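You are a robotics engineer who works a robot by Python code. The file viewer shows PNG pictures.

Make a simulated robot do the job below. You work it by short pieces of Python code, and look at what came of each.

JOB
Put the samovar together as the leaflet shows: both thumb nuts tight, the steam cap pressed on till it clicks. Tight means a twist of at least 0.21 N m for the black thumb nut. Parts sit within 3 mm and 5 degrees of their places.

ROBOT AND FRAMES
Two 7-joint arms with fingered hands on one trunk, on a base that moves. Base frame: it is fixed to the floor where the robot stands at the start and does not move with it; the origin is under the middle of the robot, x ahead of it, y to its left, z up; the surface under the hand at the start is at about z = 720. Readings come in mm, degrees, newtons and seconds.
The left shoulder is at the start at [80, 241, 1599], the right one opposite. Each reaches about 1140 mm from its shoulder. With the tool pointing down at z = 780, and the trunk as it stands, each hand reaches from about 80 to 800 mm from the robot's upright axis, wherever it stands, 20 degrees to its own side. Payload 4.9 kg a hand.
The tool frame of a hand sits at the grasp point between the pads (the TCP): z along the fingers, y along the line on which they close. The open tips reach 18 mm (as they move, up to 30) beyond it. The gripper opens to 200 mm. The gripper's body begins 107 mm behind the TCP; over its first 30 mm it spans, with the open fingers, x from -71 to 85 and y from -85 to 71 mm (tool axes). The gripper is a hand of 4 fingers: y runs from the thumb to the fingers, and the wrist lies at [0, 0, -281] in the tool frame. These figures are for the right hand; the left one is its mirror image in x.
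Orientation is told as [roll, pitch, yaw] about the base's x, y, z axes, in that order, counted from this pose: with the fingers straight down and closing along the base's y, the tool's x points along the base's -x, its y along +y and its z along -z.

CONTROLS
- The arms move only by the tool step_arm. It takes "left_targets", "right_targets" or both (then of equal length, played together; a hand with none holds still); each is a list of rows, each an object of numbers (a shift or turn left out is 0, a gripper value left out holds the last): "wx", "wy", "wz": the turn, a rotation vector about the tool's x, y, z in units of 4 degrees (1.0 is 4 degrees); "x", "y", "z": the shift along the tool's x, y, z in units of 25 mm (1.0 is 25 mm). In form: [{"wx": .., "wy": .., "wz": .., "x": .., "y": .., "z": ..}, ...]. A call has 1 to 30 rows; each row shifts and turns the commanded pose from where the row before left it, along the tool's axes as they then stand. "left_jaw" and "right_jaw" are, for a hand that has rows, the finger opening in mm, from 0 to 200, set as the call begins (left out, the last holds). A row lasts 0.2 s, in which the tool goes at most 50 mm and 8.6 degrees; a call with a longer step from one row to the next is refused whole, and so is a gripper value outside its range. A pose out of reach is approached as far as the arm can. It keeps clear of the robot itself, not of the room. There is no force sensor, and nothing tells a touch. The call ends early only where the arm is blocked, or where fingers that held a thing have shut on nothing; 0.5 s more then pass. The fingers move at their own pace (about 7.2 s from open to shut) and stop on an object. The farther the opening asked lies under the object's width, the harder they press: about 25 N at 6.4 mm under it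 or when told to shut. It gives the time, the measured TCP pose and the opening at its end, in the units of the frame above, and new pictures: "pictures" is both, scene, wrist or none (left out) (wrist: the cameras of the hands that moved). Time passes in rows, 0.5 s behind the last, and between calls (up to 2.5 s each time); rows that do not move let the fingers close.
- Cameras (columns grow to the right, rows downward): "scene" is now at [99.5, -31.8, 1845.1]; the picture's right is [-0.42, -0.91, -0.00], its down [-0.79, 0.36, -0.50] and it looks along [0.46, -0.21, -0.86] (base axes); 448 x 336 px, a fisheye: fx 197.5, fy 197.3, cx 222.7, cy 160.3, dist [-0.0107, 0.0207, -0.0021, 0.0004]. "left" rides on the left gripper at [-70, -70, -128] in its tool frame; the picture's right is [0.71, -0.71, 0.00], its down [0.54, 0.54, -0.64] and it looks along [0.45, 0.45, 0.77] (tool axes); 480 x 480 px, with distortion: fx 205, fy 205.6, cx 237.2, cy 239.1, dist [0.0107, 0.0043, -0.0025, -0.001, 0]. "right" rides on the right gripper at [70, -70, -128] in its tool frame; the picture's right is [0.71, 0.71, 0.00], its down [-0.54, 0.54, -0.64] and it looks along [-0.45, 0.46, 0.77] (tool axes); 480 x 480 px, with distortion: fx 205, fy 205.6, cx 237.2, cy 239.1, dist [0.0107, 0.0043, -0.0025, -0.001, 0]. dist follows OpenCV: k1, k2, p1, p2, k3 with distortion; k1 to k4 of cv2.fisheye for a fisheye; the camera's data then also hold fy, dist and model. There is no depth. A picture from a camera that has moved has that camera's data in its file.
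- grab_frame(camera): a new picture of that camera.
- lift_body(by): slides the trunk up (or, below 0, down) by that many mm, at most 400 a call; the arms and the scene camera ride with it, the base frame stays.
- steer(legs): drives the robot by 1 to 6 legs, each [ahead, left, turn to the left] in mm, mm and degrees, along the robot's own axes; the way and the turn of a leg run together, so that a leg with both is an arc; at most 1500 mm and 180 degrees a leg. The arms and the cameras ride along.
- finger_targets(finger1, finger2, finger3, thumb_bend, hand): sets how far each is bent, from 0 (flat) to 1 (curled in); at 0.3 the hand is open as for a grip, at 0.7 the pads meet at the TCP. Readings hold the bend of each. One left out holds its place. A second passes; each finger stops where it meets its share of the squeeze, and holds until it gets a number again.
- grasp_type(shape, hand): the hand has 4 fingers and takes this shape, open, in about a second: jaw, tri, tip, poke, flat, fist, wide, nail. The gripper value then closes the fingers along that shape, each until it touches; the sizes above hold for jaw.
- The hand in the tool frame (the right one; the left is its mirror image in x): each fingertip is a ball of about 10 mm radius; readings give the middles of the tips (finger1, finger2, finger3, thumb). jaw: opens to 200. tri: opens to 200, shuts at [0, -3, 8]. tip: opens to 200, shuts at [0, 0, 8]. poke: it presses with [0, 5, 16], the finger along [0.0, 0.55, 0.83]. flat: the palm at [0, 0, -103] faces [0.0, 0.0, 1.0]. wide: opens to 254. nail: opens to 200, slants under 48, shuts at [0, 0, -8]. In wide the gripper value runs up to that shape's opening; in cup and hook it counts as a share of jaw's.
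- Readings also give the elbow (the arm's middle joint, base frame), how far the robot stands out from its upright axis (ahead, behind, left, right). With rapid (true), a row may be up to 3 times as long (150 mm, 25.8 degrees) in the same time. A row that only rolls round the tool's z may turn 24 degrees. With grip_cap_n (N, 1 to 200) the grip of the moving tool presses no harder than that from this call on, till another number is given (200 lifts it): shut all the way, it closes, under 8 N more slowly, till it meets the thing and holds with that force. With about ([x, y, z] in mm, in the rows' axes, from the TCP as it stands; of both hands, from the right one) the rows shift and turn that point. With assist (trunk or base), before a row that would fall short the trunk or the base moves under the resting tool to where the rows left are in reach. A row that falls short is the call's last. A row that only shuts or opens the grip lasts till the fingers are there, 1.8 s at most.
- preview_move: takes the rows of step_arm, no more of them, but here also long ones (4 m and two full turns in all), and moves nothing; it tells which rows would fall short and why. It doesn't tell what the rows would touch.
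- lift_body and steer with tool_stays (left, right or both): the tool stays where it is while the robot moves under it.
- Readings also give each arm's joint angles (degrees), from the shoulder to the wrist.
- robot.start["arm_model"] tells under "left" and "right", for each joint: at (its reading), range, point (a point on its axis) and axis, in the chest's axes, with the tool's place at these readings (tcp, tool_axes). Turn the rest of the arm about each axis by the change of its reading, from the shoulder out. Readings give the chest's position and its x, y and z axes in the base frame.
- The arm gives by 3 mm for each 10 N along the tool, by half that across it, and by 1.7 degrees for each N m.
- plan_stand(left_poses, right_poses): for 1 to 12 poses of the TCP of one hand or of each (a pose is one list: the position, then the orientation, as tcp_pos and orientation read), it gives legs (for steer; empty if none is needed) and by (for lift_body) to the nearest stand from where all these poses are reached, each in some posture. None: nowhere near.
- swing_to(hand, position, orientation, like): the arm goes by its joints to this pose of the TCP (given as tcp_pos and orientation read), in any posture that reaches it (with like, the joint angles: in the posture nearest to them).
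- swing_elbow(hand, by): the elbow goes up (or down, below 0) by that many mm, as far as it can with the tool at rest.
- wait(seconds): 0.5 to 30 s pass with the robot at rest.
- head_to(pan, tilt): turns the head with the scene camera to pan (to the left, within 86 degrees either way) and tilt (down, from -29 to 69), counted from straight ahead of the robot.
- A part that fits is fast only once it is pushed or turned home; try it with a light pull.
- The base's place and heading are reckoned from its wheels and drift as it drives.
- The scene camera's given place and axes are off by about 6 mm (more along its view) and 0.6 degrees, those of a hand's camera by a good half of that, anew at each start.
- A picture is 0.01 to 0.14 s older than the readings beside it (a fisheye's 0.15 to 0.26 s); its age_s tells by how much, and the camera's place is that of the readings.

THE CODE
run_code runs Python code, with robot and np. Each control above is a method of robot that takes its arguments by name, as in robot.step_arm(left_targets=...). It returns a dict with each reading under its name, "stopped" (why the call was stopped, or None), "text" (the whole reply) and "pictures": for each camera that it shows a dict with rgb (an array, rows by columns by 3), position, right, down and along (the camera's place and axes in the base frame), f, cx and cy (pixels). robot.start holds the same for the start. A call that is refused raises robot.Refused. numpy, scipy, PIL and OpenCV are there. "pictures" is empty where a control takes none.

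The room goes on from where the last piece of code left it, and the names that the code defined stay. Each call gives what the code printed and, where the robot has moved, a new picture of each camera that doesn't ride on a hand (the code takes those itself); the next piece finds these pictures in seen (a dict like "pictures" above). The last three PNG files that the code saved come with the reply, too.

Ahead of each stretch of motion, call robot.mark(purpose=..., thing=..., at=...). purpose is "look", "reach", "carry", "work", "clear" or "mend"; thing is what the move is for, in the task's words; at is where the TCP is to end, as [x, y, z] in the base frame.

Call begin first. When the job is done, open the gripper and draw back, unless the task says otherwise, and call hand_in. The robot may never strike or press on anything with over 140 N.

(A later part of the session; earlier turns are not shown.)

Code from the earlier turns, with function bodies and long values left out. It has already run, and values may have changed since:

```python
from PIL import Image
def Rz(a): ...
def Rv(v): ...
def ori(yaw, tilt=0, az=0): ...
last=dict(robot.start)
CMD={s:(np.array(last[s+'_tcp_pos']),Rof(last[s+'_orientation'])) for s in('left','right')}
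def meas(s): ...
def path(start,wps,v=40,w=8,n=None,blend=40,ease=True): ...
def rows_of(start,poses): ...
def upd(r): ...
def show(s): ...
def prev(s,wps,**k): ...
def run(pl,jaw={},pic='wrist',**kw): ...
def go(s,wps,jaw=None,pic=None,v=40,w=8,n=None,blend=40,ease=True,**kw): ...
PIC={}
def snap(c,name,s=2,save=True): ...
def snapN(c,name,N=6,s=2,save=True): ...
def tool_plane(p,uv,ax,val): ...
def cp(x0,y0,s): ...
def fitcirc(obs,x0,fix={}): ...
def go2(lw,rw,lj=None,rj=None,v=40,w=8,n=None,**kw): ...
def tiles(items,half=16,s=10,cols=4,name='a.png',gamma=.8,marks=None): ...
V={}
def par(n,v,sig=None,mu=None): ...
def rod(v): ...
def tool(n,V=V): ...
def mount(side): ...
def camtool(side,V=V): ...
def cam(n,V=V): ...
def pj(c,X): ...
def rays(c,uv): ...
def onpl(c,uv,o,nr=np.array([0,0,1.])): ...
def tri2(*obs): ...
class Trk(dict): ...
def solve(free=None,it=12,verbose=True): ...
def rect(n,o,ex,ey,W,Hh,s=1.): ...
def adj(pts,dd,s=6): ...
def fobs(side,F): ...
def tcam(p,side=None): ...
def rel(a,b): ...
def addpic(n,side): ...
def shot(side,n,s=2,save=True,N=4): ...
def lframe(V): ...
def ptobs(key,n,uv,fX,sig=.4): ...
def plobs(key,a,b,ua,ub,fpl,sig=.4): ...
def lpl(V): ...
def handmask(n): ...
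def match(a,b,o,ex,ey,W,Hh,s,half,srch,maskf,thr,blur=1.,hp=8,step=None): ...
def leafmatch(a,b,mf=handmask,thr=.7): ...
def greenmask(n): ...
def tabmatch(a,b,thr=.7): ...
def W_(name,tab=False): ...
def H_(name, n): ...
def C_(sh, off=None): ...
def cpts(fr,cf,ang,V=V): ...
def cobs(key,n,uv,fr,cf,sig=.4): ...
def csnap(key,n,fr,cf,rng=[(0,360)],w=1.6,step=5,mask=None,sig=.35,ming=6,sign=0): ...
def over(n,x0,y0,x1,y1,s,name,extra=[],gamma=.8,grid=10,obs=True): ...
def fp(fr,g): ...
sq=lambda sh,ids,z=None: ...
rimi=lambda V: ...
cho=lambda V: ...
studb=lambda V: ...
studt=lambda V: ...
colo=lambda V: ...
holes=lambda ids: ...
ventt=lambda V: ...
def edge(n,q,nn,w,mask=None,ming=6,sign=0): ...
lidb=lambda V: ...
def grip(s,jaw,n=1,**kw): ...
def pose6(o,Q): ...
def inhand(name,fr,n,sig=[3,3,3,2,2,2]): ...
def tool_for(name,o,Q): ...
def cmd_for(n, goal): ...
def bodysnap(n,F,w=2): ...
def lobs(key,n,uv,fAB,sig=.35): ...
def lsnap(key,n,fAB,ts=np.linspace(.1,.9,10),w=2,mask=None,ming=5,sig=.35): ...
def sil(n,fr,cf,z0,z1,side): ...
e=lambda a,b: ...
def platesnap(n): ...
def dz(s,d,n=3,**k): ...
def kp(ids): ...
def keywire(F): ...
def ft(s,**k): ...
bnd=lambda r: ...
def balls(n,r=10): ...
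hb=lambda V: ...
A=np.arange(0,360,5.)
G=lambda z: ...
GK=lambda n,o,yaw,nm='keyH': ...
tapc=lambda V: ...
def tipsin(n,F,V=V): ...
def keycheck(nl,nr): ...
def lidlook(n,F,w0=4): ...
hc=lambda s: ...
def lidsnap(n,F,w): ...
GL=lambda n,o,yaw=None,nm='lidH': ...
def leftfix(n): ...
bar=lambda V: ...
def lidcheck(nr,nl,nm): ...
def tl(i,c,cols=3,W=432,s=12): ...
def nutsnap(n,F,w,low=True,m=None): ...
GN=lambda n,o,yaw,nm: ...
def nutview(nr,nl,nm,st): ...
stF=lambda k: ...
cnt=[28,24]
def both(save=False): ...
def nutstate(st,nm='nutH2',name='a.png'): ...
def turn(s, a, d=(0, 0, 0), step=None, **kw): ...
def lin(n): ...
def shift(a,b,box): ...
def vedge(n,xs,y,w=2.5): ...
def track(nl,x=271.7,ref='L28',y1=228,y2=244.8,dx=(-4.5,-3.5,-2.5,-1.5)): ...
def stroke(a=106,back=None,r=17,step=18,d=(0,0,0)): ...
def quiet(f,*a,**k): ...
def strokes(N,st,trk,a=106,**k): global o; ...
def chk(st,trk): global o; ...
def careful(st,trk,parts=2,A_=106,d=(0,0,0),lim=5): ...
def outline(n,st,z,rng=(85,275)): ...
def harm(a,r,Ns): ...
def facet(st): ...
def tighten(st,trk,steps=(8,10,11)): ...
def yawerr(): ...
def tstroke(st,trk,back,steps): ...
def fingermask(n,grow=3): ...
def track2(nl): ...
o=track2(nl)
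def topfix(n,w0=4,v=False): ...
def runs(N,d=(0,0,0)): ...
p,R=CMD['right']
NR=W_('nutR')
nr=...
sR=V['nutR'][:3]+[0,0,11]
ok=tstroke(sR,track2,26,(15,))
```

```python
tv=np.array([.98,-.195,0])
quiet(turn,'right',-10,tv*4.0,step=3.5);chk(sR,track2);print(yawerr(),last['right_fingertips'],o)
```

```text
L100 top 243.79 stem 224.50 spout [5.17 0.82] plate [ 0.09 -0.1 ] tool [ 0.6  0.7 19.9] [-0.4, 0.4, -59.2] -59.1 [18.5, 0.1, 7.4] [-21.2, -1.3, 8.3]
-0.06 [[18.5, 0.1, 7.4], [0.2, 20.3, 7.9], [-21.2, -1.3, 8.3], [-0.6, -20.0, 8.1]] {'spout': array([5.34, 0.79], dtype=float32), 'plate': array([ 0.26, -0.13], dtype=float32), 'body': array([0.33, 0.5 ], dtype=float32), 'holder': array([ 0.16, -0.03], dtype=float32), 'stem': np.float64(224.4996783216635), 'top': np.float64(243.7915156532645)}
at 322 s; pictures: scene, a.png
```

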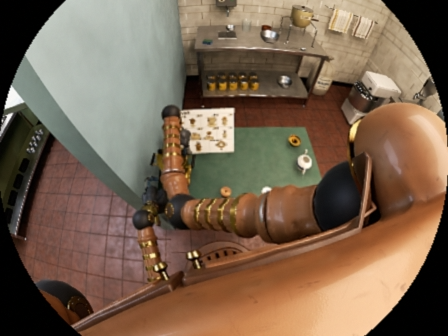

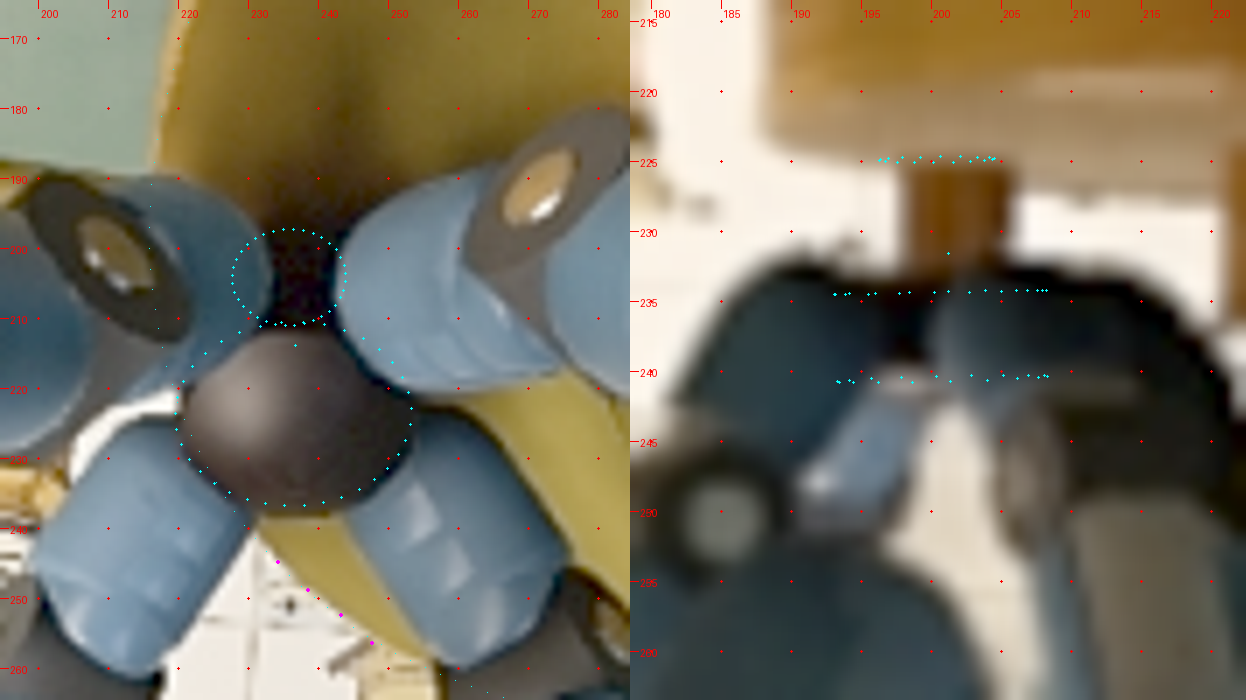

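```python
quiet(dz,'right',-tv*3.5,2);quiet(grip,'right',38,1);chk(sR,track2);nr='R%d'%cnt[0];print('facet',harm(*outline(nr,sR,960.5,(80,280)),(12,)))
robot.mark(purpose='mend',thing='turn the samovar body square on its base',at=[699,0,1004])
g=cmd_for(nr,(np.array([699.4,-.6,1004]),ori(-73)))
go('right',[(CMD['right'][0]+[0,0,48],None)],n=3)
go('right',[(g[0]+[0,0,32],g[1])],n=4,jaw=62,grip_cap_n=25)
nr,nl=both(True);print(leafmatch('L1',nr,fingermask));solve(['d_'+nr],verbose=False)
def bodyfit(nm,n,yaw0):
    par(nm,[*V['body1'][:3],0,0,yaw0],[3,3,1,.05,.05,5]);F=W_(nm);m=fingermask(n)
    for w in(4,1.5): csnap('chi',n,F,'chi',step=10,mask=m,w=w,sign=1);csnap('lidB',n,F,lambda V:(np.array([0,0,V['rimo'][1]+V['lido'][1]]),V['lido'][0]),[(50,310)],mask=m,w=w);solve([nm],verbose=w<2)
    return F
F2=bodyfit('body2',nr,152);print(tipsin(nr,F2))
```

```text
L101 top 243.31 stem 224.87 spout [ 5.39 -0.29] plate [ 0.17 -0.12] tool [-0.6  0.3 19.4] [0.0, 0.3, -59.3] -59.1 [29.2, 0.4, 7.9] [-29.0, -0.5, 8.7]
facet [(12, 0.13, -1.5)]
right t 325.3 pos [ 684.3  -64.2 1039. ] ori [0.0, 0.3, -59.3] err [-2.6 -1.6  3.6] [ 0.01  0.03 -0.15] w 39.4 stop None
   q [-59.9, 45.7, 75.0, 85.8, -44.0, -97.8, -47.0] tips [[27.9, 0.0, 8.2], [0.2, 28.5, 8.4], [-29.0, -0.5, 8.7], [0.3, -28.9, 8.2]] chest [4.6, 1.8, 1598.8]
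right t 326.6 pos [ 701.7    2.3 1036.4] ori [-0.4, 0.0, -73.0] err [1.7 0.7 3.6] [-0.15  0.36 -0.19] w 63.7 stop None
   q [-60.9, 50.6, 75.5, 78.0, -48.7, -93.5, -27.6] tips [[40.0, 0.1, 8.3], [-0.5, 41.0, 7.8], [-41.1, -0.4, 8.0], [0.0, -41.2, 8.1]] chest [4.5, 2.0, 1599.1]
13
body2 [699.29  -0.04 781.78  -0.02   0.05 152.45] +- [0.26 0.23 0.32 0.05 0.05 4.71]
{'chi@R106': 0.48, 'lidB@R106': 0.65}
[[ 27.36 -30.36 246.98]
 [-30.2  -30.15 247.32]
 [-29.13  27.82 247.44]
 [ 28.78  27.11 247.5 ]]
at 327 s; pictures: scene, a.png, R106.png
```

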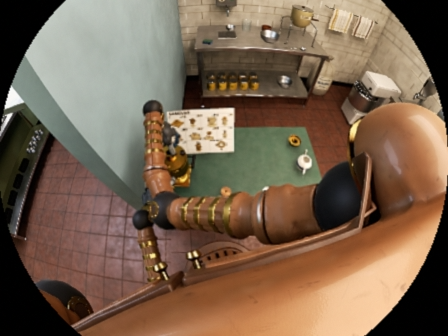

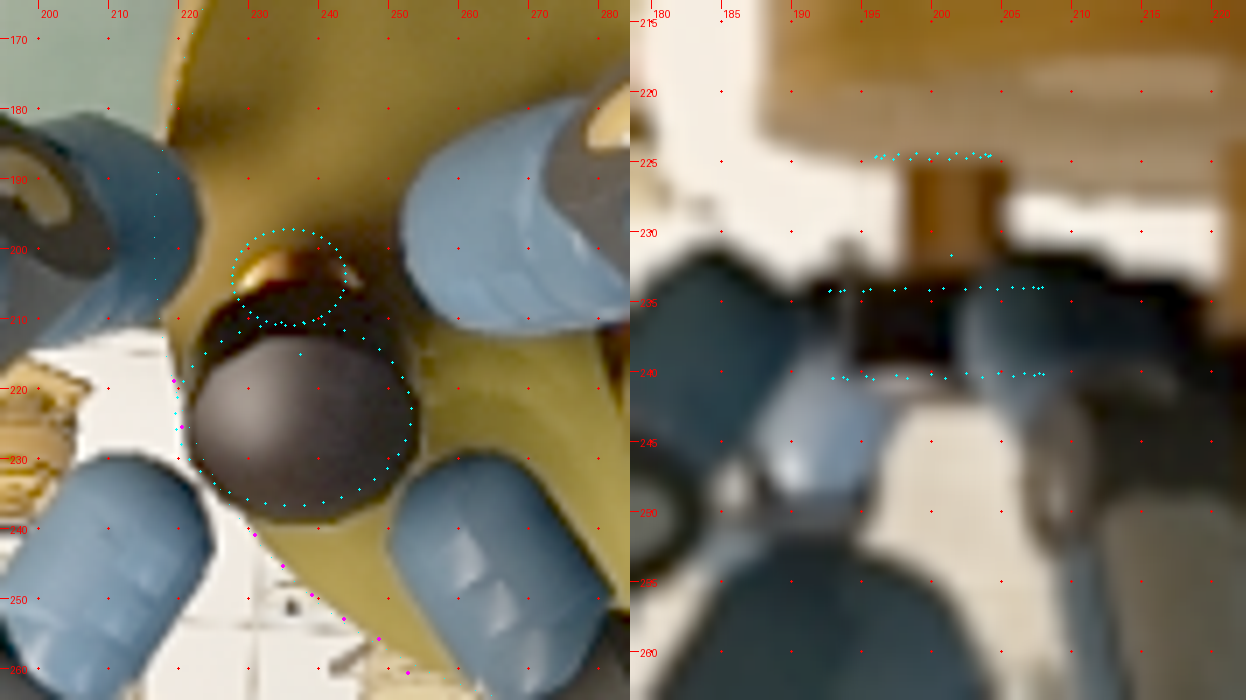

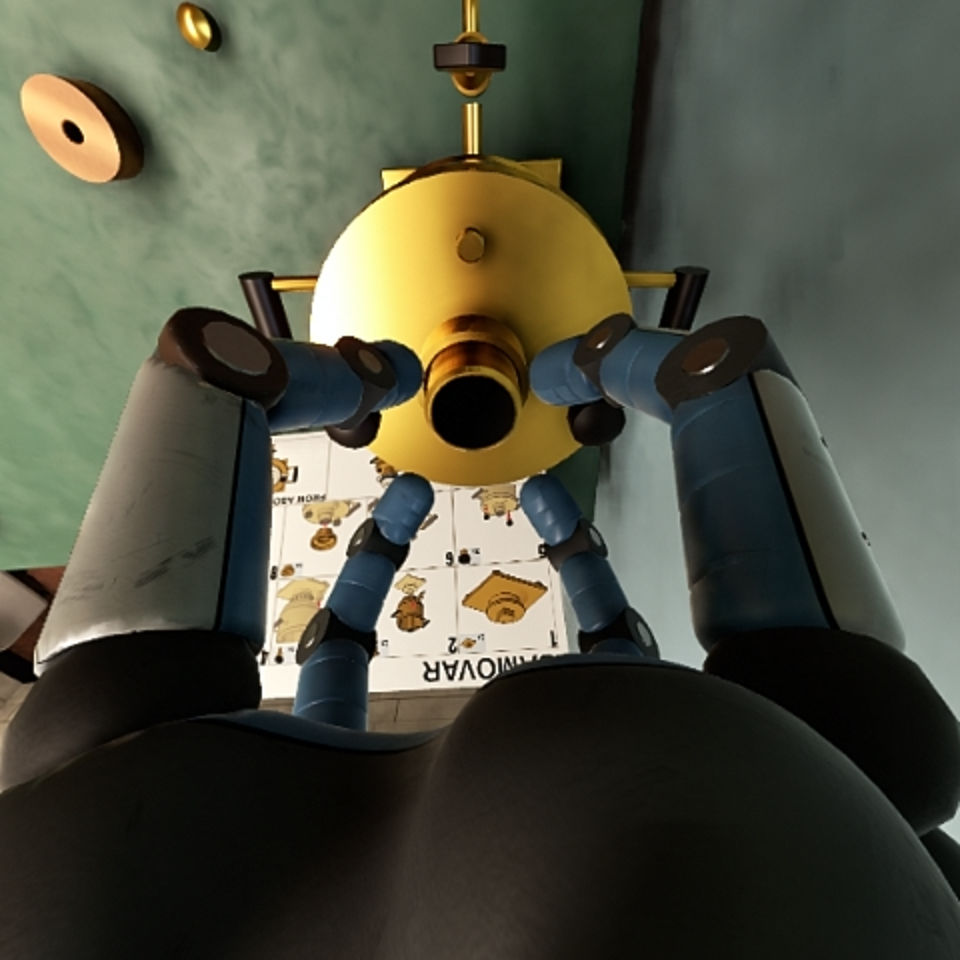

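```python
g=cmd_for(nr,(np.array([*V['body2'][:2],1003.5]),ori(-73)))
go('right',[(g[0]+[0,0,22],g[1]),g],n=3,blend=0)
quiet(grip,'right',0,1);quiet(turn,'right',-4.5,step=2.5)
def sp():
    nr,nl=both();o=quiet(track2,nl);print(nr,nl,'spout',(o['spout']-o['holder']).round(2),'plate',(o['plate']-o['holder']).round(2),'body',(o['body']-o['holder']).round(2),yawerr(),last['right_fingertips']);return (o['spout']-o['plate'])[0]
s_=sp()
```

```text
right t 327.6 pos [ 699.1    1.8 1001.7] ori [0.3, 0.3, -73.1] err [0.5 1.5 2.5] [ 0.12  0.12 -0.33] w 63.7 stop None
   q [-60.7, 48.5, 76.3, 75.7, -46.2, -90.2, -26.6] tips [[40.0, 0.1, 8.3], [-0.5, 41.0, 7.8], [-41.1, -0.4, 8.0], [0.0, -41.2, 8.1]] chest [4.6, 1.9, 1599.1]
R107 L103 spout [ 2.35 -0.39] plate [ 0.07 -0.05] body [-0.27 -0.23] -0.66 [[26.7, 1.3, 7.2], [-1.8, 30.4, 8.4], [-29.9, -0.7, 6.6], [0.1, -26.6, 7.9]]
at 330 s; pictures: scene
```

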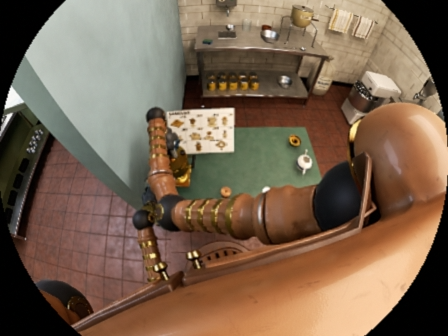

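```python
import inspect
turn('right',-1.0)
print(sp())
```

```text
right t 330.8 pos [ 698.7   -0.1 1000.3] ori [0.5, 0.0, -68.1] err [ 0.1 -0.4  1.1] [-0.06 -0.14 -0.83] w 38.1 stop None
   q [-61.0, 48.1, 76.2, 76.1, -45.9, -90.1, -31.4] tips [[26.7, 1.3, 7.2], [-0.7, 30.5, 8.0], [-29.9, -0.7, 6.6], [0.1, -26.6, 7.9]] chest [4.3, 2.4, 1599.4]
R108 L104 spout [ 0.49 -0.23] plate [ 0.18 -0.03] body [-0.35 -0.1 ] -0.87 [[26.7, 1.3, 7.2], [-0.7, 30.5, 8.0], [-29.9, -0.7, 6.6], [0.1, -26.6, 7.9]]
0.30140686
at 331 s; pictures: scene
```

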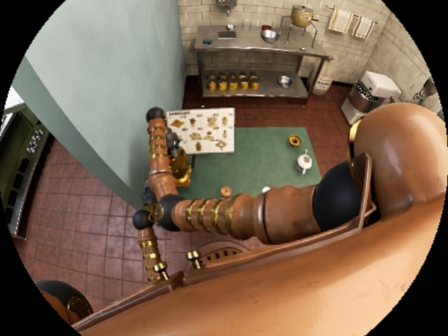

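```python
X=np.array([477,-101,728.])
L=[]
for n in PIC:
    if n[0] in 'LR' and ('d_'+n) in V:
        c=cam(n);u=pj(c,X).ravel();d=np.linalg.norm(c[0]-X)
        if 10<u[0]<470 and 10<u[1]<470: L.append((round(d),n,u.round(),c[0].round()))
L.sort(key=lambda t:t[0])
for l in L[:25]: print(l)
print([l for l in L if l[1] in ('L0','L3','L7','L13','R0','R8','R32','R75','R106')])
```

```text
(309, 'R17', array([411., 284.]), array([ 671., -294.,  872.]))
(309, 'R18', array([411., 284.]), array([ 671., -293.,  872.]))
(330, 'R16', array([395., 260.]), array([ 670., -314.,  890.]))
(347, 'L3', array([126., 139.]), array([299., 119., 930.]))
(348, 'L4', array([124., 139.]), array([300., 120., 930.]))
(348, 'L5', array([124., 138.]), array([300., 120., 930.]))
(348, 'L6', array([125., 139.]), array([299., 120., 929.]))
(349, 'R15', array([356., 308.]), array([ 656., -357.,  885.]))
(356, 'R26', array([283., 334.]), array([ 351., -399.,  877.]))
(357, 'L16', array([ 88., 199.]), array([518., 202., 913.]))
(357, 'L17', array([ 89., 199.]), array([517., 202., 913.]))
(357, 'R27', array([284., 332.]), array([ 353., -400.,  879.]))
(366, 'L15', array([ 85., 188.]), array([519., 202., 930.]))
(374, 'L14', array([ 86., 180.]), array([516., 203., 943.]))
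(384, 'L13', array([ 87., 184.]), array([510., 195., 971.]))
(385, 'R25', array([276., 303.]), array([ 350., -402.,  931.]))
(386, 'R24', array([277., 303.]), array([ 351., -403.,  932.]))
(448, 'R76', array([365.,  98.]), array([ 679., -161., 1123.]))
(462, 'R75', array([360.,  97.]), array([ 680., -161., 1138.]))
(475, 'L0', array([304., 144.]), array([ 659.,  -92., 1167.]))
(479, 'R63', array([22., 17.]), array([ 663.,  102., 1121.]))
(482, 'R8', array([309., 227.]), array([ 654., -366., 1091.]))
(482, 'R10', array([309., 227.]), array([ 654., -364., 1091.]))
(482, 'R11', array([309., 227.]), array([ 654., -364., 1091.]))
(482, 'R12', array([309., 227.]), array([ 654., -364., 1091.]))
[(347, 'L3', array([126., 139.]), array([299., 119., 930.])), (384, 'L13', array([ 87., 184.]), array([510., 195., 971.])), (462, 'R75', array([360.,  97.]), array([ 680., -161., 1138.])), (475, 'L0', array([304., 144.]), array([ 659.,  -92., 1167.])), (482, 'R8', array([309., 227.]), array([ 654., -366., 1091.])), (482, 'R106', array([100.,  13.]), array([ 616.,   47., 1165.])), (495, 'R32', array([42., 87.]), array([ 678.,  120., 1123.])), (612, 'R0', array([339., 268.]), array([ 380., -582., 1094.]))]
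at 331 s; pictures: none, as the robot has not moved
```

```python
NS=['R17','R16','L3','R26','L16','R76','L0','R8']
tiles([(PIC[n],pj(cam(n),X).ravel()) for n in NS],half=16,s=10,gamma=.7)
PIC['L1'].keys()
Image.fromarray(PIC['L1']['rgb']).resize((1200,1200),Image.BICUBIC).save('b.png')
```

```text
at 331 s; pictures: a.png, b.png
```

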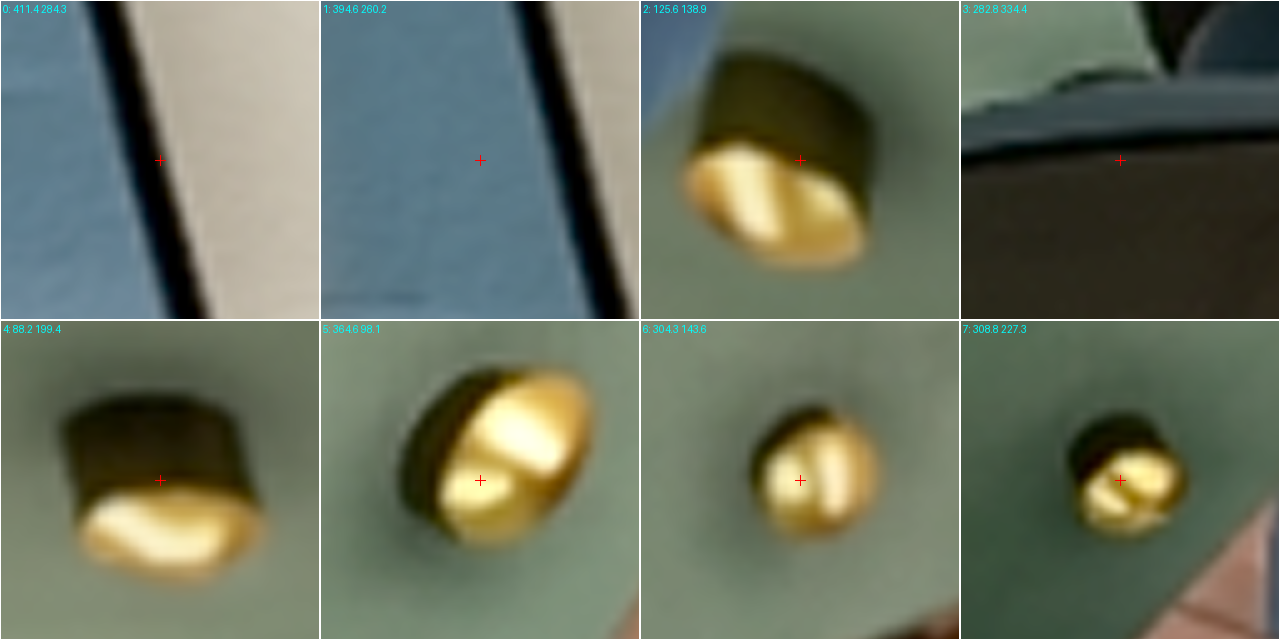

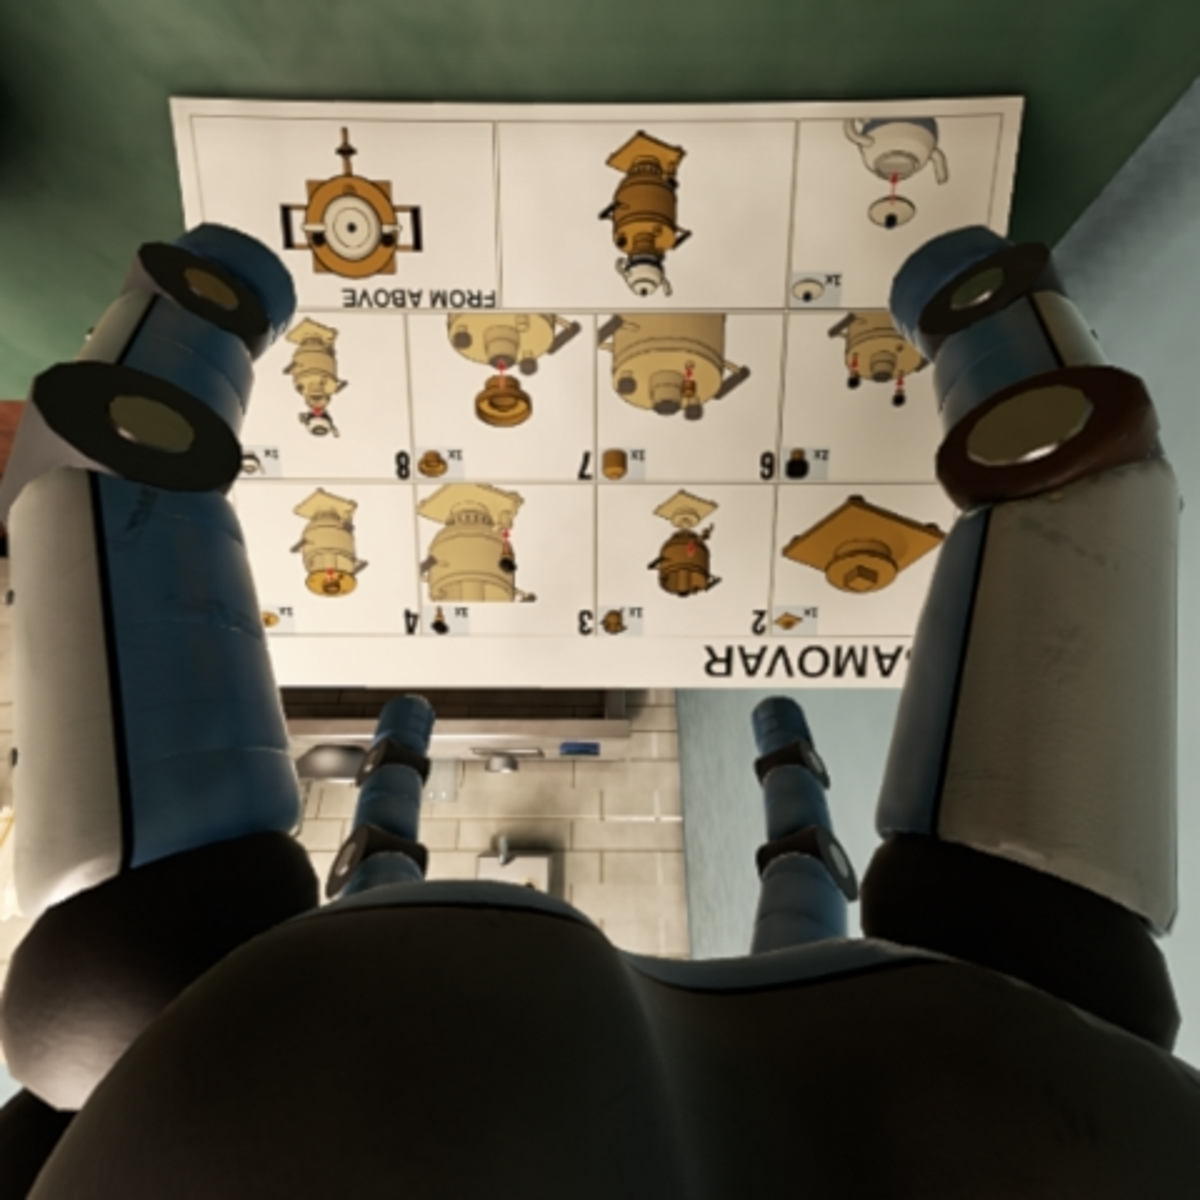

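```python
par('cap0',[477,-101,0],[20,20,.01]);par('capT',[11,20],10);
FC0=W_('cap0')
capB=lambda V:(np.array([0,0,0.]),V['capT'][0])
def tl(i,pts,n):
    c=pj(cam(n),X).ravel();W=320
    return np.array([[c[0]+(x-(i%4)*W-W/2)/10,c[1]+(y-(i//4)*W-W/2)/10] for x,y in pts])
cobs('capB','L3',tl(2,[(735,52),(770,56),(810,72),(850,97)],'L3'),FC0,capB)
cobs('capT','L3',tl(2,[(695,158),(730,143),(780,155),(830,178),(862,215)],'L3'),FC0,'capT')
cobs('capB','L16',tl(4,[(80,415),(120,399),(170,395),(215,405)],'L16'),FC0,capB)
cobs('capT','L16',tl(4,[(82,520),(120,495),(170,488),(225,492),(258,510)],'L16'),FC0,'capT')
cobs('capB','R76',tl(5,[(402,490),(405,445),(430,400),(470,372)],'R76'),FC0,capB)
cobs('capT','R76',tl(5,[(442,520),(445,470),(480,410),(530,375),(580,385),(590,430),(560,500),(500,545)],'R76'),FC0,'capT')
cobs('capT','L0',tl(6,[(763,480),(780,437),(820,420),(865,440),(880,480),(860,522),(815,541),(778,525)],'L0'),FC0,'capT')
solve(['cap0','capT'])
for w in (1.2,1.):
  for n in ['L3','L16','R76','L0','R8','L13','R32']:
    csnap('capB',n,FC0,capB,[(-70,70)],w=w,step=10,sign=0)
    csnap('capT',n,FC0,'capT',[(-90,90)] if n in('L3','L16','L13') else [(0,360)],w=w,step=15,sig=.6)
    if n in('L3','L16','L13','R8','R32'):
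        for sd in(1,-1): lsnap('caps%d'%sd,n,sil(n,FC0,'capT',2,16,sd),ts=[.2,.5,.8],w=w)
  solve(['cap0','capT'])
ims=[]
for n in ['L3','L16','R76','R8']:
    u=pj(cam(n),X).ravel().round().astype(int); ims.append(over(n,u[0]-16,u[1]-16,u[0]+16,u[1]+16,10,None,gamma=.7))
o=Image.new('RGB',(1280,320))
for i,m in enumerate(ims): o.paste(m,(320*i,0))
o.save('a.png')
im=Image.fromarray(PIC['L1']['rgb']).crop((95,40,400,195)).rotate(180).resize((305*5,155*5),Image.BICUBIC);im.save('b.png')
print([n for n in PIC if n[0]=='L'][:12])
```

```text
cap0 [ 476.43 -103.98    0.  ] +- [0.17 0.18 0.01]
capT [10.57 15.31] +- [0.13 0.25]
{'capB@L3': 0.78, 'capT@L3': 0.37, 'capB@L16': 0.51, 'capT@L16': 0.34, 'capB@R76': 0.49, 'capT@R76': 0.45, 'capT@L0': 0.58}
cap0 [ 476.59 -103.65   -0.  ] +- [0.07 0.09 0.01]
capT [10.39 16.71] +- [0.06 0.21]
{'capB@L3': 0.16, 'capT@L3': 0.12, 'capB@L16': 0.36, 'capT@L16': 0.25, 'capB@R76': 0.25, 'capT@R76': 0.51, 'capT@L0': 0.6, 'caps1@L3': 0.05, 'caps-1@L3': 0.77, 'caps1@L16': 0.17, 'caps-1@L16': 0.59, 'capB@L0': 0.09, 'capB@R8': 0.17, 'capT@R8': 0.78, 'caps1@R8': 0.82, 'caps-1@R8': 0.05, 'capB@L13': 0.31, 'capT@L13': 0.28, 'caps1@L13': 0.05, 'caps-1@L13': 0.51, 'capB@R32': 0.33, 'capT@R32': 0.42, 'caps1@R32': 0.16, 'caps-1@R32': 0.18}
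few caps-1 R8
cap0 [ 476.61 -103.57   -0.  ] +- [0.07 0.09 0.01]
capT [10.4  16.96] +- [0.06 0.2 ]
{'capB@L3': 0.16, 'capT@L3': 0.21, 'capB@L16': 0.32, 'capT@L16': 0.36, 'capB@R76': 0.29, 'capT@R76': 0.54, 'capT@L0': 0.57, 'caps1@L3': 0.11, 'caps-1@L3': 0.57, 'caps1@L16': 0.22, 'caps-1@L16': 0.54, 'capB@L0': 0.13, 'capB@R8': 0.15, 'capT@R8': 0.49, 'caps1@R8': 0.88, 'caps-1@R8': 0.07, 'capB@L13': 0.28, 'capT@L13': 0.35, 'caps1@L13': 0.07, 'caps-1@L13': 0.63, 'capB@R32': 0.36, 'capT@R32': 0.42, 'caps1@R32': 0.15, 'caps-1@R32': 0.18}
['L1', 'L0', 'L2', 'L3', 'L4', 'L5', 'L6', 'L7', 'L8', 'L9', 'L10', 'L11']
at 331 s; pictures: a.png, b.png
```

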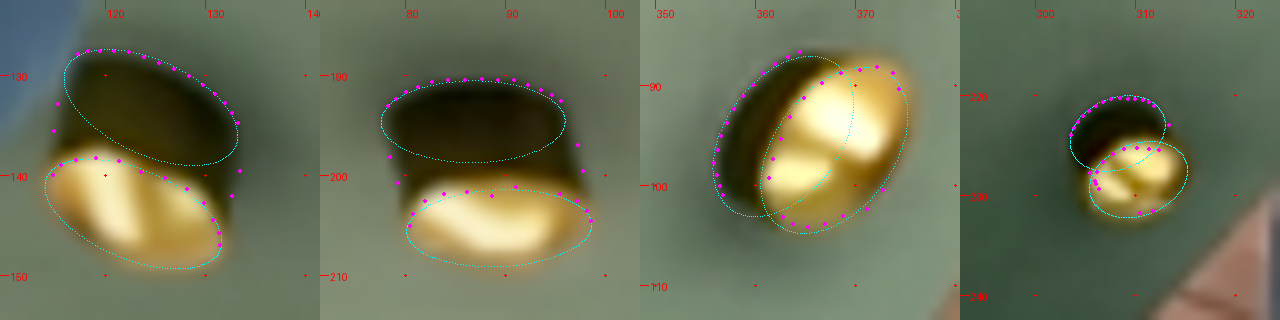

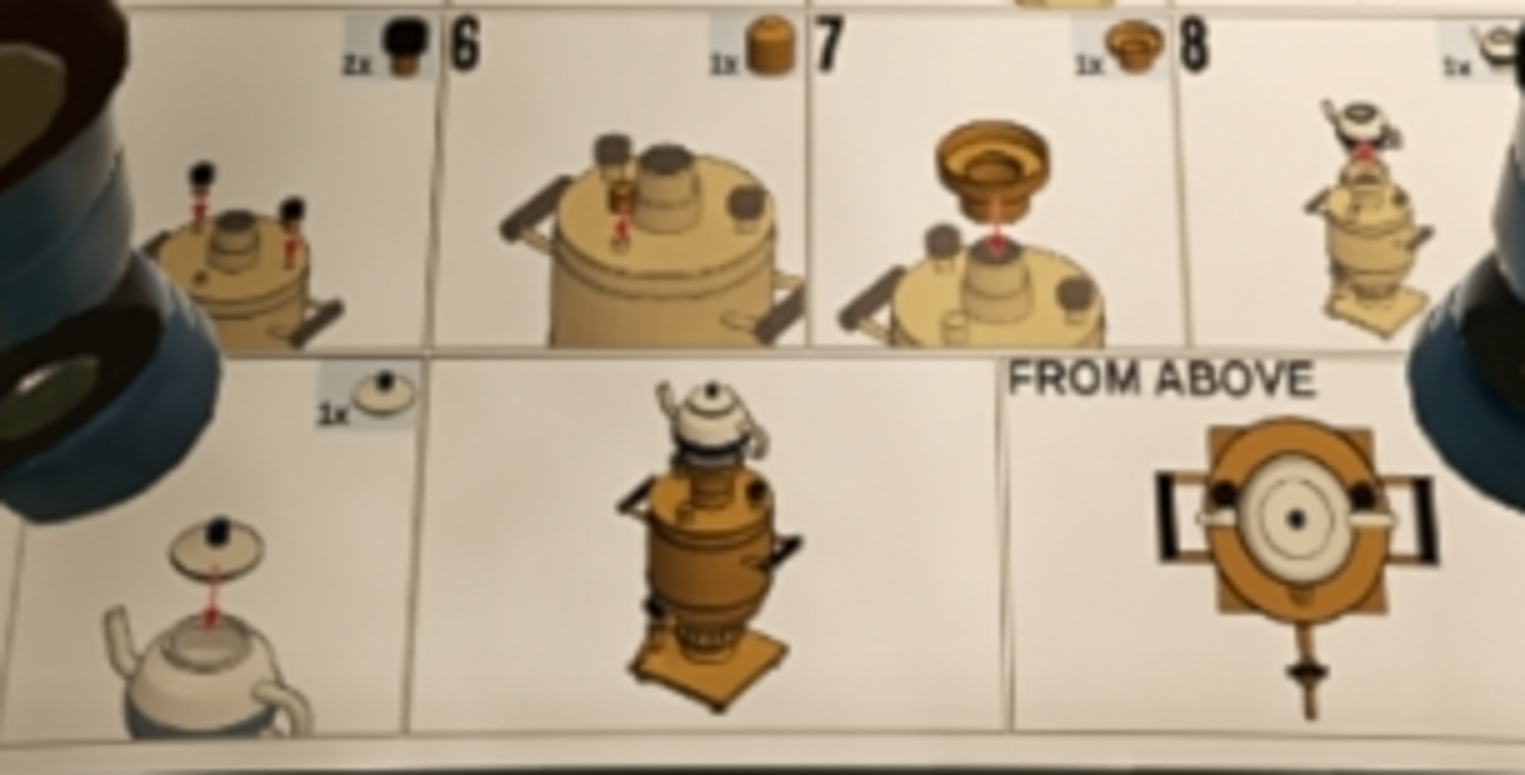

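```python
robot.mark(purpose='clear',thing='samovar body',at=[699,0,1045])
grip('right',56)
Rcap=ori(19.7)
pc=np.array([476.6,-103.6,0])
wps=[(np.array([698.6,0.3,1052]),None),(np.array([560,-150,1030.]),ori(-15)),(pc+[0,-12,900],Rcap),(pc+[0,0,772],Rcap)]
print(prev('right',wps,blend=30)['text'][:300])
print(sp())
```

```text
right t 331.9 pos [ 696.3    0.9 1001.2] ori [0.5, 0.0, -67.5] err [-2.3  0.6  2. ] [-0.06 -0.14 -0.23] w 56.4 stop None
   q [-61.1, 48.0, 76.1, 76.2, -45.8, -90.2, -31.9] tips [[37.0, -0.1, 7.5], [-1.1, 37.8, 7.7], [-38.2, 0.3, 8.4], [-0.4, -37.9, 8.2]] chest [4.4, 1.8, 1599.4]
17 every row is in reach
right fingertips at the last pose, as now bent (base frame): [[440.0, -116.0, 767.0], [463.0, -67.0, 767.0], [511.0, -91.0, 767.0], [487.0, -138.0, 767.0]]
every row is in reach
right fingertips at the last pose, as now bent (base frame): [[440.0, -116.0, 767.0], [463.0, -67.0, 767.0], [511.0, -91.0, 767.0], [487.0, -138.0, 767.0]]
R109 L105 spout [ 0.63 -0.31] plate [ 0.2  -0.08] body [-0.21 -0.09] -0.26 [[37.0, -0.1, 7.5], [-1.1, 37.8, 7.7], [-38.2, 0.3, 8.4], [-0.4, -37.9, 8.2]]
0.43026733
at 332 s; pictures: scene
```

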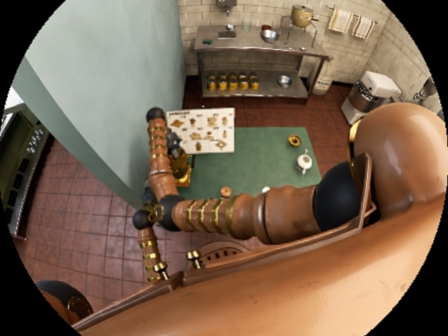

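```python
robot.mark(purpose='reach',thing='steam cap',at=[476.6,-103.6,740])
wps=[(np.array([699.6,0.,1058]),None),(np.array([560,-150,1035.]),ori(-15)),(pc+[0,-12,900],Rcap),(pc+[0,0,775],Rcap)]
r=go('right',wps,blend=25)
nr,nl=both(True);print(nr,nl)
u=pj(cam(nr),np.array([476.6,-103.6,728])).ravel().round().astype(int)
over(nr,u[0]-30,u[1]-30,u[0]+30,u[1]+30,12,'a.png',[cpts(FC0,capB,A),cpts(FC0,C_('capT'),A)],gamma=.7)
Image.fromarray(PIC[nl]['rgb']).resize((960,960),Image.BICUBIC).save('b.png')
```

```text
right t 335.9 pos [ 475.4 -103.5  777.7] ori [0.1, 0.1, 19.6] err [-1.2  0.1  2.7] [ 0.06  0.13 -0.1 ] w 56.8 stop None
   q [-94.2, 33.1, 116.9, 87.0, -30.4, -73.2, -126.9] tips [[37.9, 0.6, 8.2], [0.0, 38.1, 7.6], [-38.2, 0.3, 8.4], [-0.4, -37.9, 8.2]] chest [2.4, 0.9, 1599.5]
R110 L106
at 336 s; pictures: scene, R110.png, a.png, b.png
```

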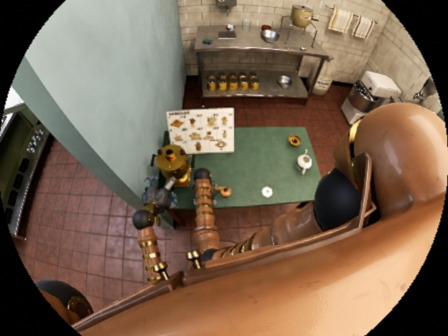

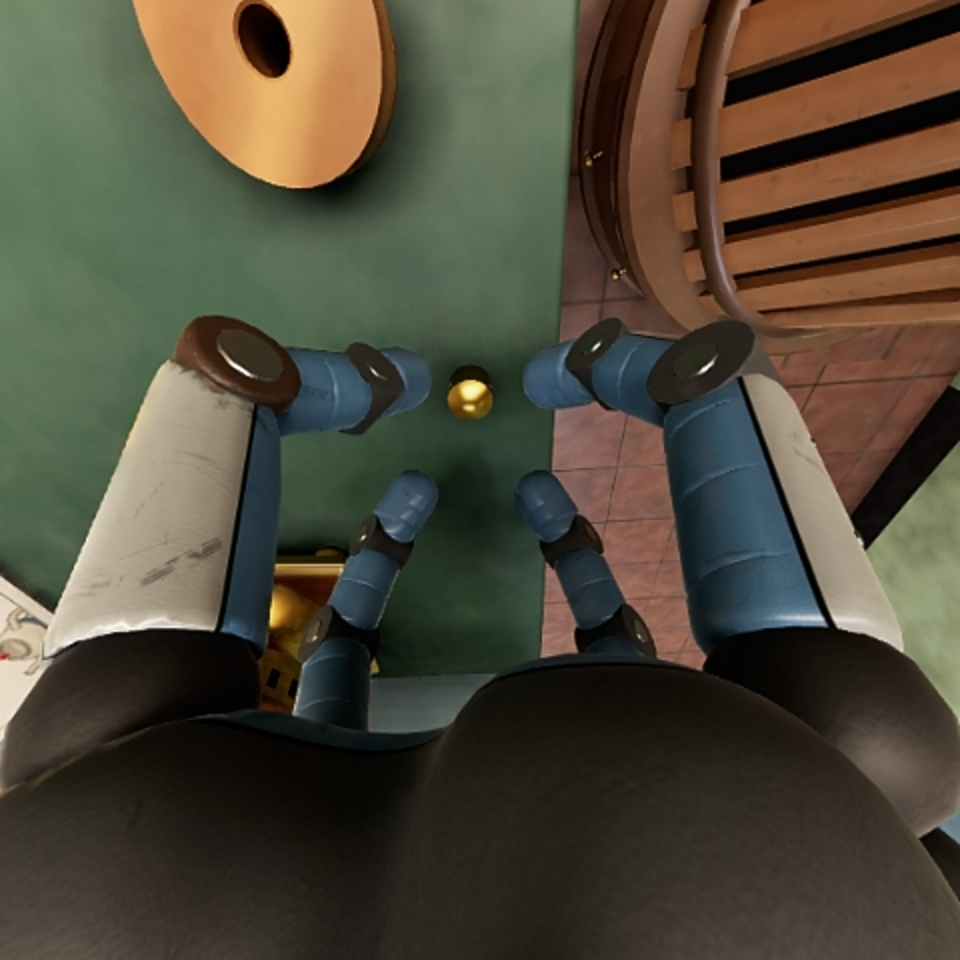

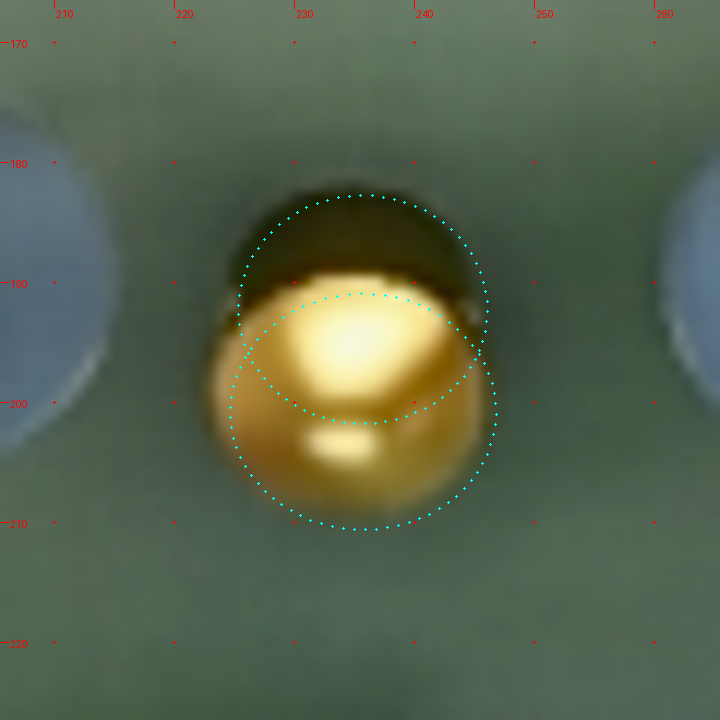

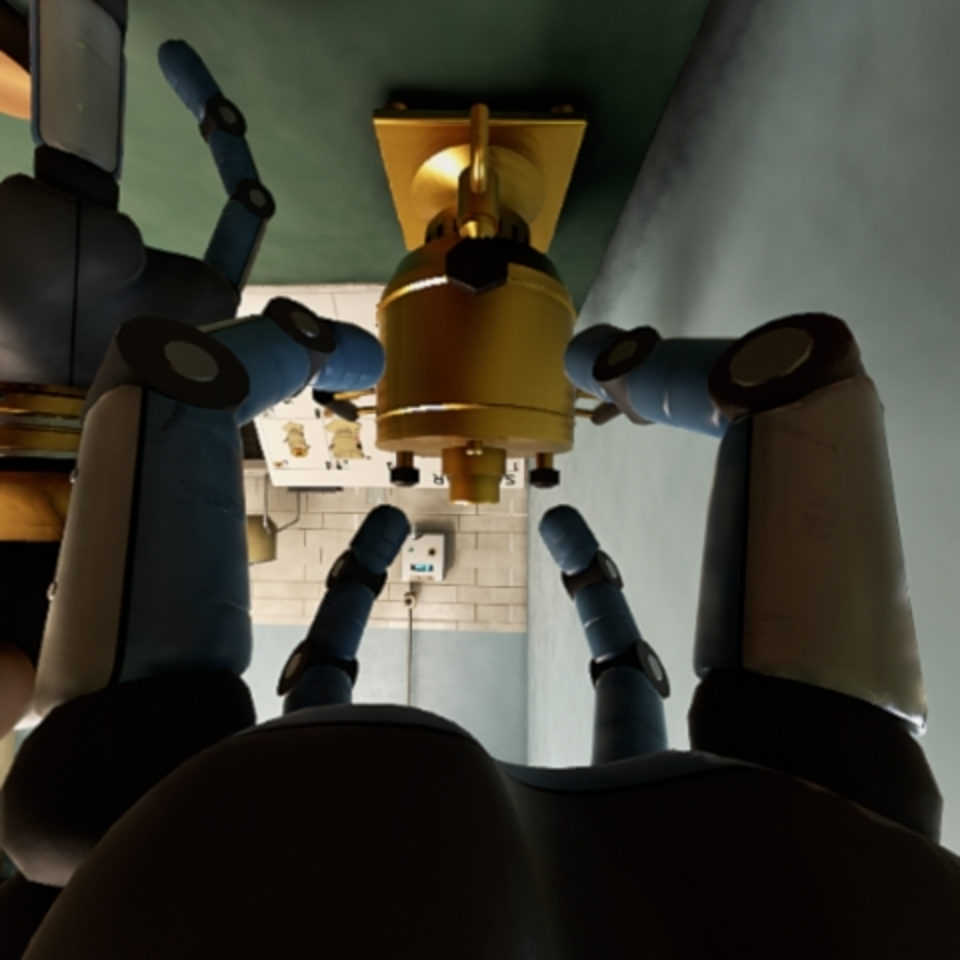

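```python
snapN('scene','S3')
n=nr
par('cap1',V['cap0'],[5,5,.01]);FC1=W_('cap1')
for w in(2.2,1.):
    csnap('capB',n,FC1,capB,[(-70,70)],w=w,step=10)
    csnap('capT',n,FC1,'capT',[(0,360)],w=w,step=10)
    solve(['cap1','capT'])
goal=(np.array([*V['cap1'][:2],V['zt'][0]+8+12.5]),Rcap)
c=cmd_for(n,goal);print(goal[0],c[0],tool(n)[0],V['zt'])
r=go('right',[c],jaw=30,n=3)
nr,nl=both(False);print(nr,nl,tool(nr)[0],tipsin(nr,FC1))
u=pj(cam(nr),np.array([476.6,-103.6,728])).ravel().round().astype(int)
over(nr,u[0]-40,u[1]-40,u[0]+40,u[1]+40,10,'a.png',[cpts(FC1,capB,A),cpts(FC1,C_('capT'),A)],gamma=.7)
```

```text
capT [10.37 16.88] +- [0.05 0.18]
cap1 [ 476.99 -105.1    -0.  ] +- [0.11 0.12 0.01]
{'capB@L3': 0.16, 'capT@L3': 0.2, 'capB@L16': 0.33, 'capT@L16': 0.35, 'capB@R76': 0.29, 'capT@R76': 0.53, 'capT@L0': 0.56, 'caps1@L3': 0.14, 'caps-1@L3': 0.6, 'caps1@L16': 0.2, 'caps-1@L16': 0.57, 'capB@L0': 0.14, 'capB@R8': 0.14, 'capT@R8': 0.49, 'caps1@R8': 0.87, 'caps-1@R8': 0.09, 'capB@L13': 0.3, 'capT@L13': 0.34, 'caps1@L13': 0.09, 'caps-1@L13': 0.64, 'capB@R32': 0.34, 'capT@R32': 0.43, 'caps1@R32': 0.17, 'caps-1@R32': 0.21, 'capB@R110': 0.11, 'capT@R110': 0.3}
capT [10.36 16.86] +- [0.05 0.18]
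cap1 [ 477.   -105.07   -0.  ] +- [0.12 0.12 0.01]
{'capB@L3': 0.16, 'capT@L3': 0.2, 'capB@L16': 0.33, 'capT@L16': 0.34, 'capB@R76': 0.29, 'capT@R76': 0.53, 'capT@L0': 0.56, 'caps1@L3': 0.15, 'caps-1@L3': 0.6, 'caps1@L16': 0.2, 'caps-1@L16': 0.57, 'capB@L0': 0.14, 'capB@R8': 0.14, 'capT@R8': 0.5, 'caps1@R8': 0.87, 'caps-1@R8': 0.09, 'capB@L13': 0.3, 'capT@L13': 0.33, 'caps1@L13': 0.1, 'caps-1@L13': 0.64, 'capB@R32': 0.34, 'capT@R32': 0.43, 'caps1@R32': 0.17, 'caps-1@R32': 0.21, 'capB@R110': 0.11, 'capT@R110': 0.25}
[ 477.   -105.07  739.5 ] [ 478.73 -105.29  735.69] [ 474.97 -103.47  778.82] [719.]
right t 336.9 pos [ 477.4 -105.5  738.1] ori [-0.2, -0.1, 19.4] err [-1.3 -0.2  2.4] [-0.01 -0.02 -0.44] w 33.6 stop None
   q [-91.8, 30.4, 115.2, 79.8, -29.6, -68.4, -124.7] tips [[17.9, 0.2, 3.1], [-0.1, 16.7, 3.7], [-19.4, -0.6, 4.6], [0.0, -20.5, 3.8]] chest [2.6, 0.9, 1599.5]
R111 L107 [ 476.67 -105.89  738.99] [[-17.26  -6.61  16.86]
 [ -5.78  14.94  16.23]
 [ 18.18   5.06  15.42]
 [  6.51 -20.17  16.26]]
at 337 s; pictures: scene, S3.png, a.png
```

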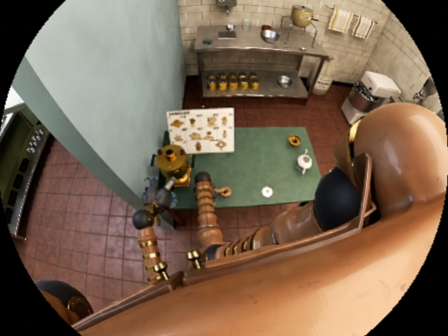

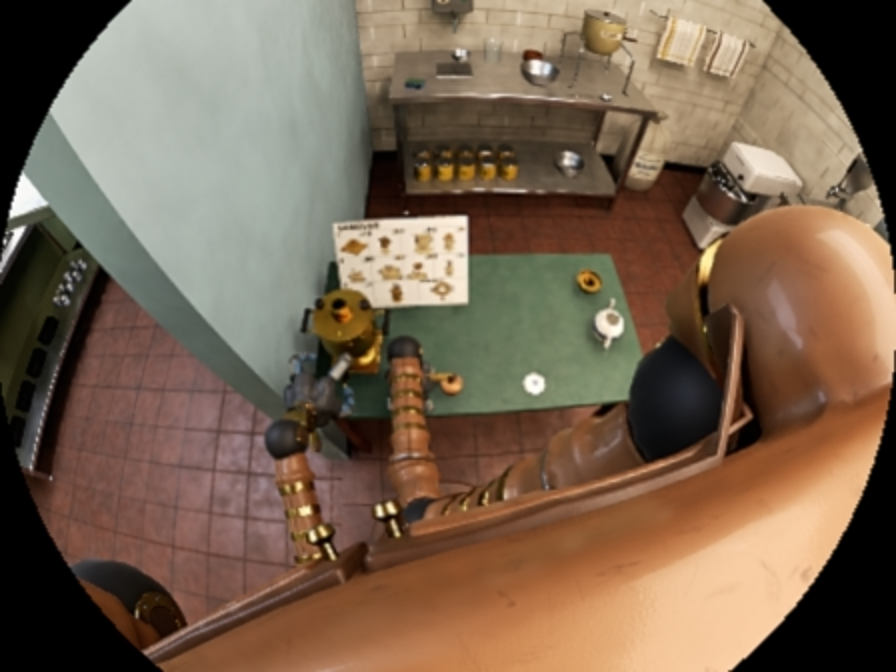

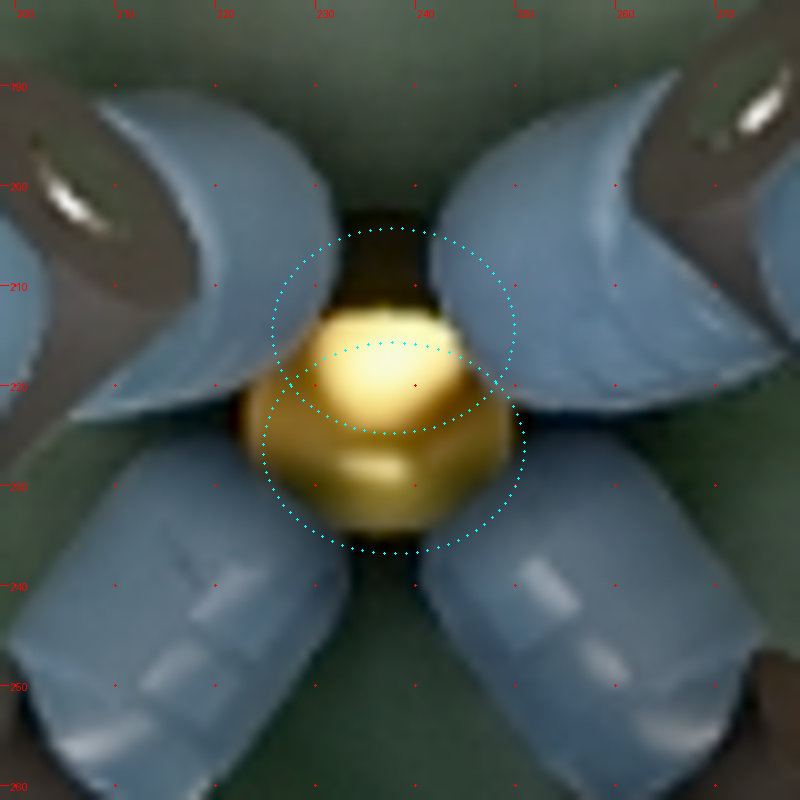

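```python
print(last['right_bend'],last['right_gripper_width'],last['right_fingertips'])
r=robot.grab_frame(camera='right');print(r['text'])
nr,nl=both(True)
Image.fromarray(PIC[nl]['rgb']).crop((0,0,160,160)).resize((800,800),Image.BICUBIC).save('b.png')
```

```text
[0.69, 0.69, 0.68, 0.64] 33.6 [[17.9, 0.2, 3.1], [-0.1, 16.7, 3.7], [-19.4, -0.6, 4.6], [0.0, -20.5, 3.8]]
taken
at 337 s; pictures: R112.png, b.png
```

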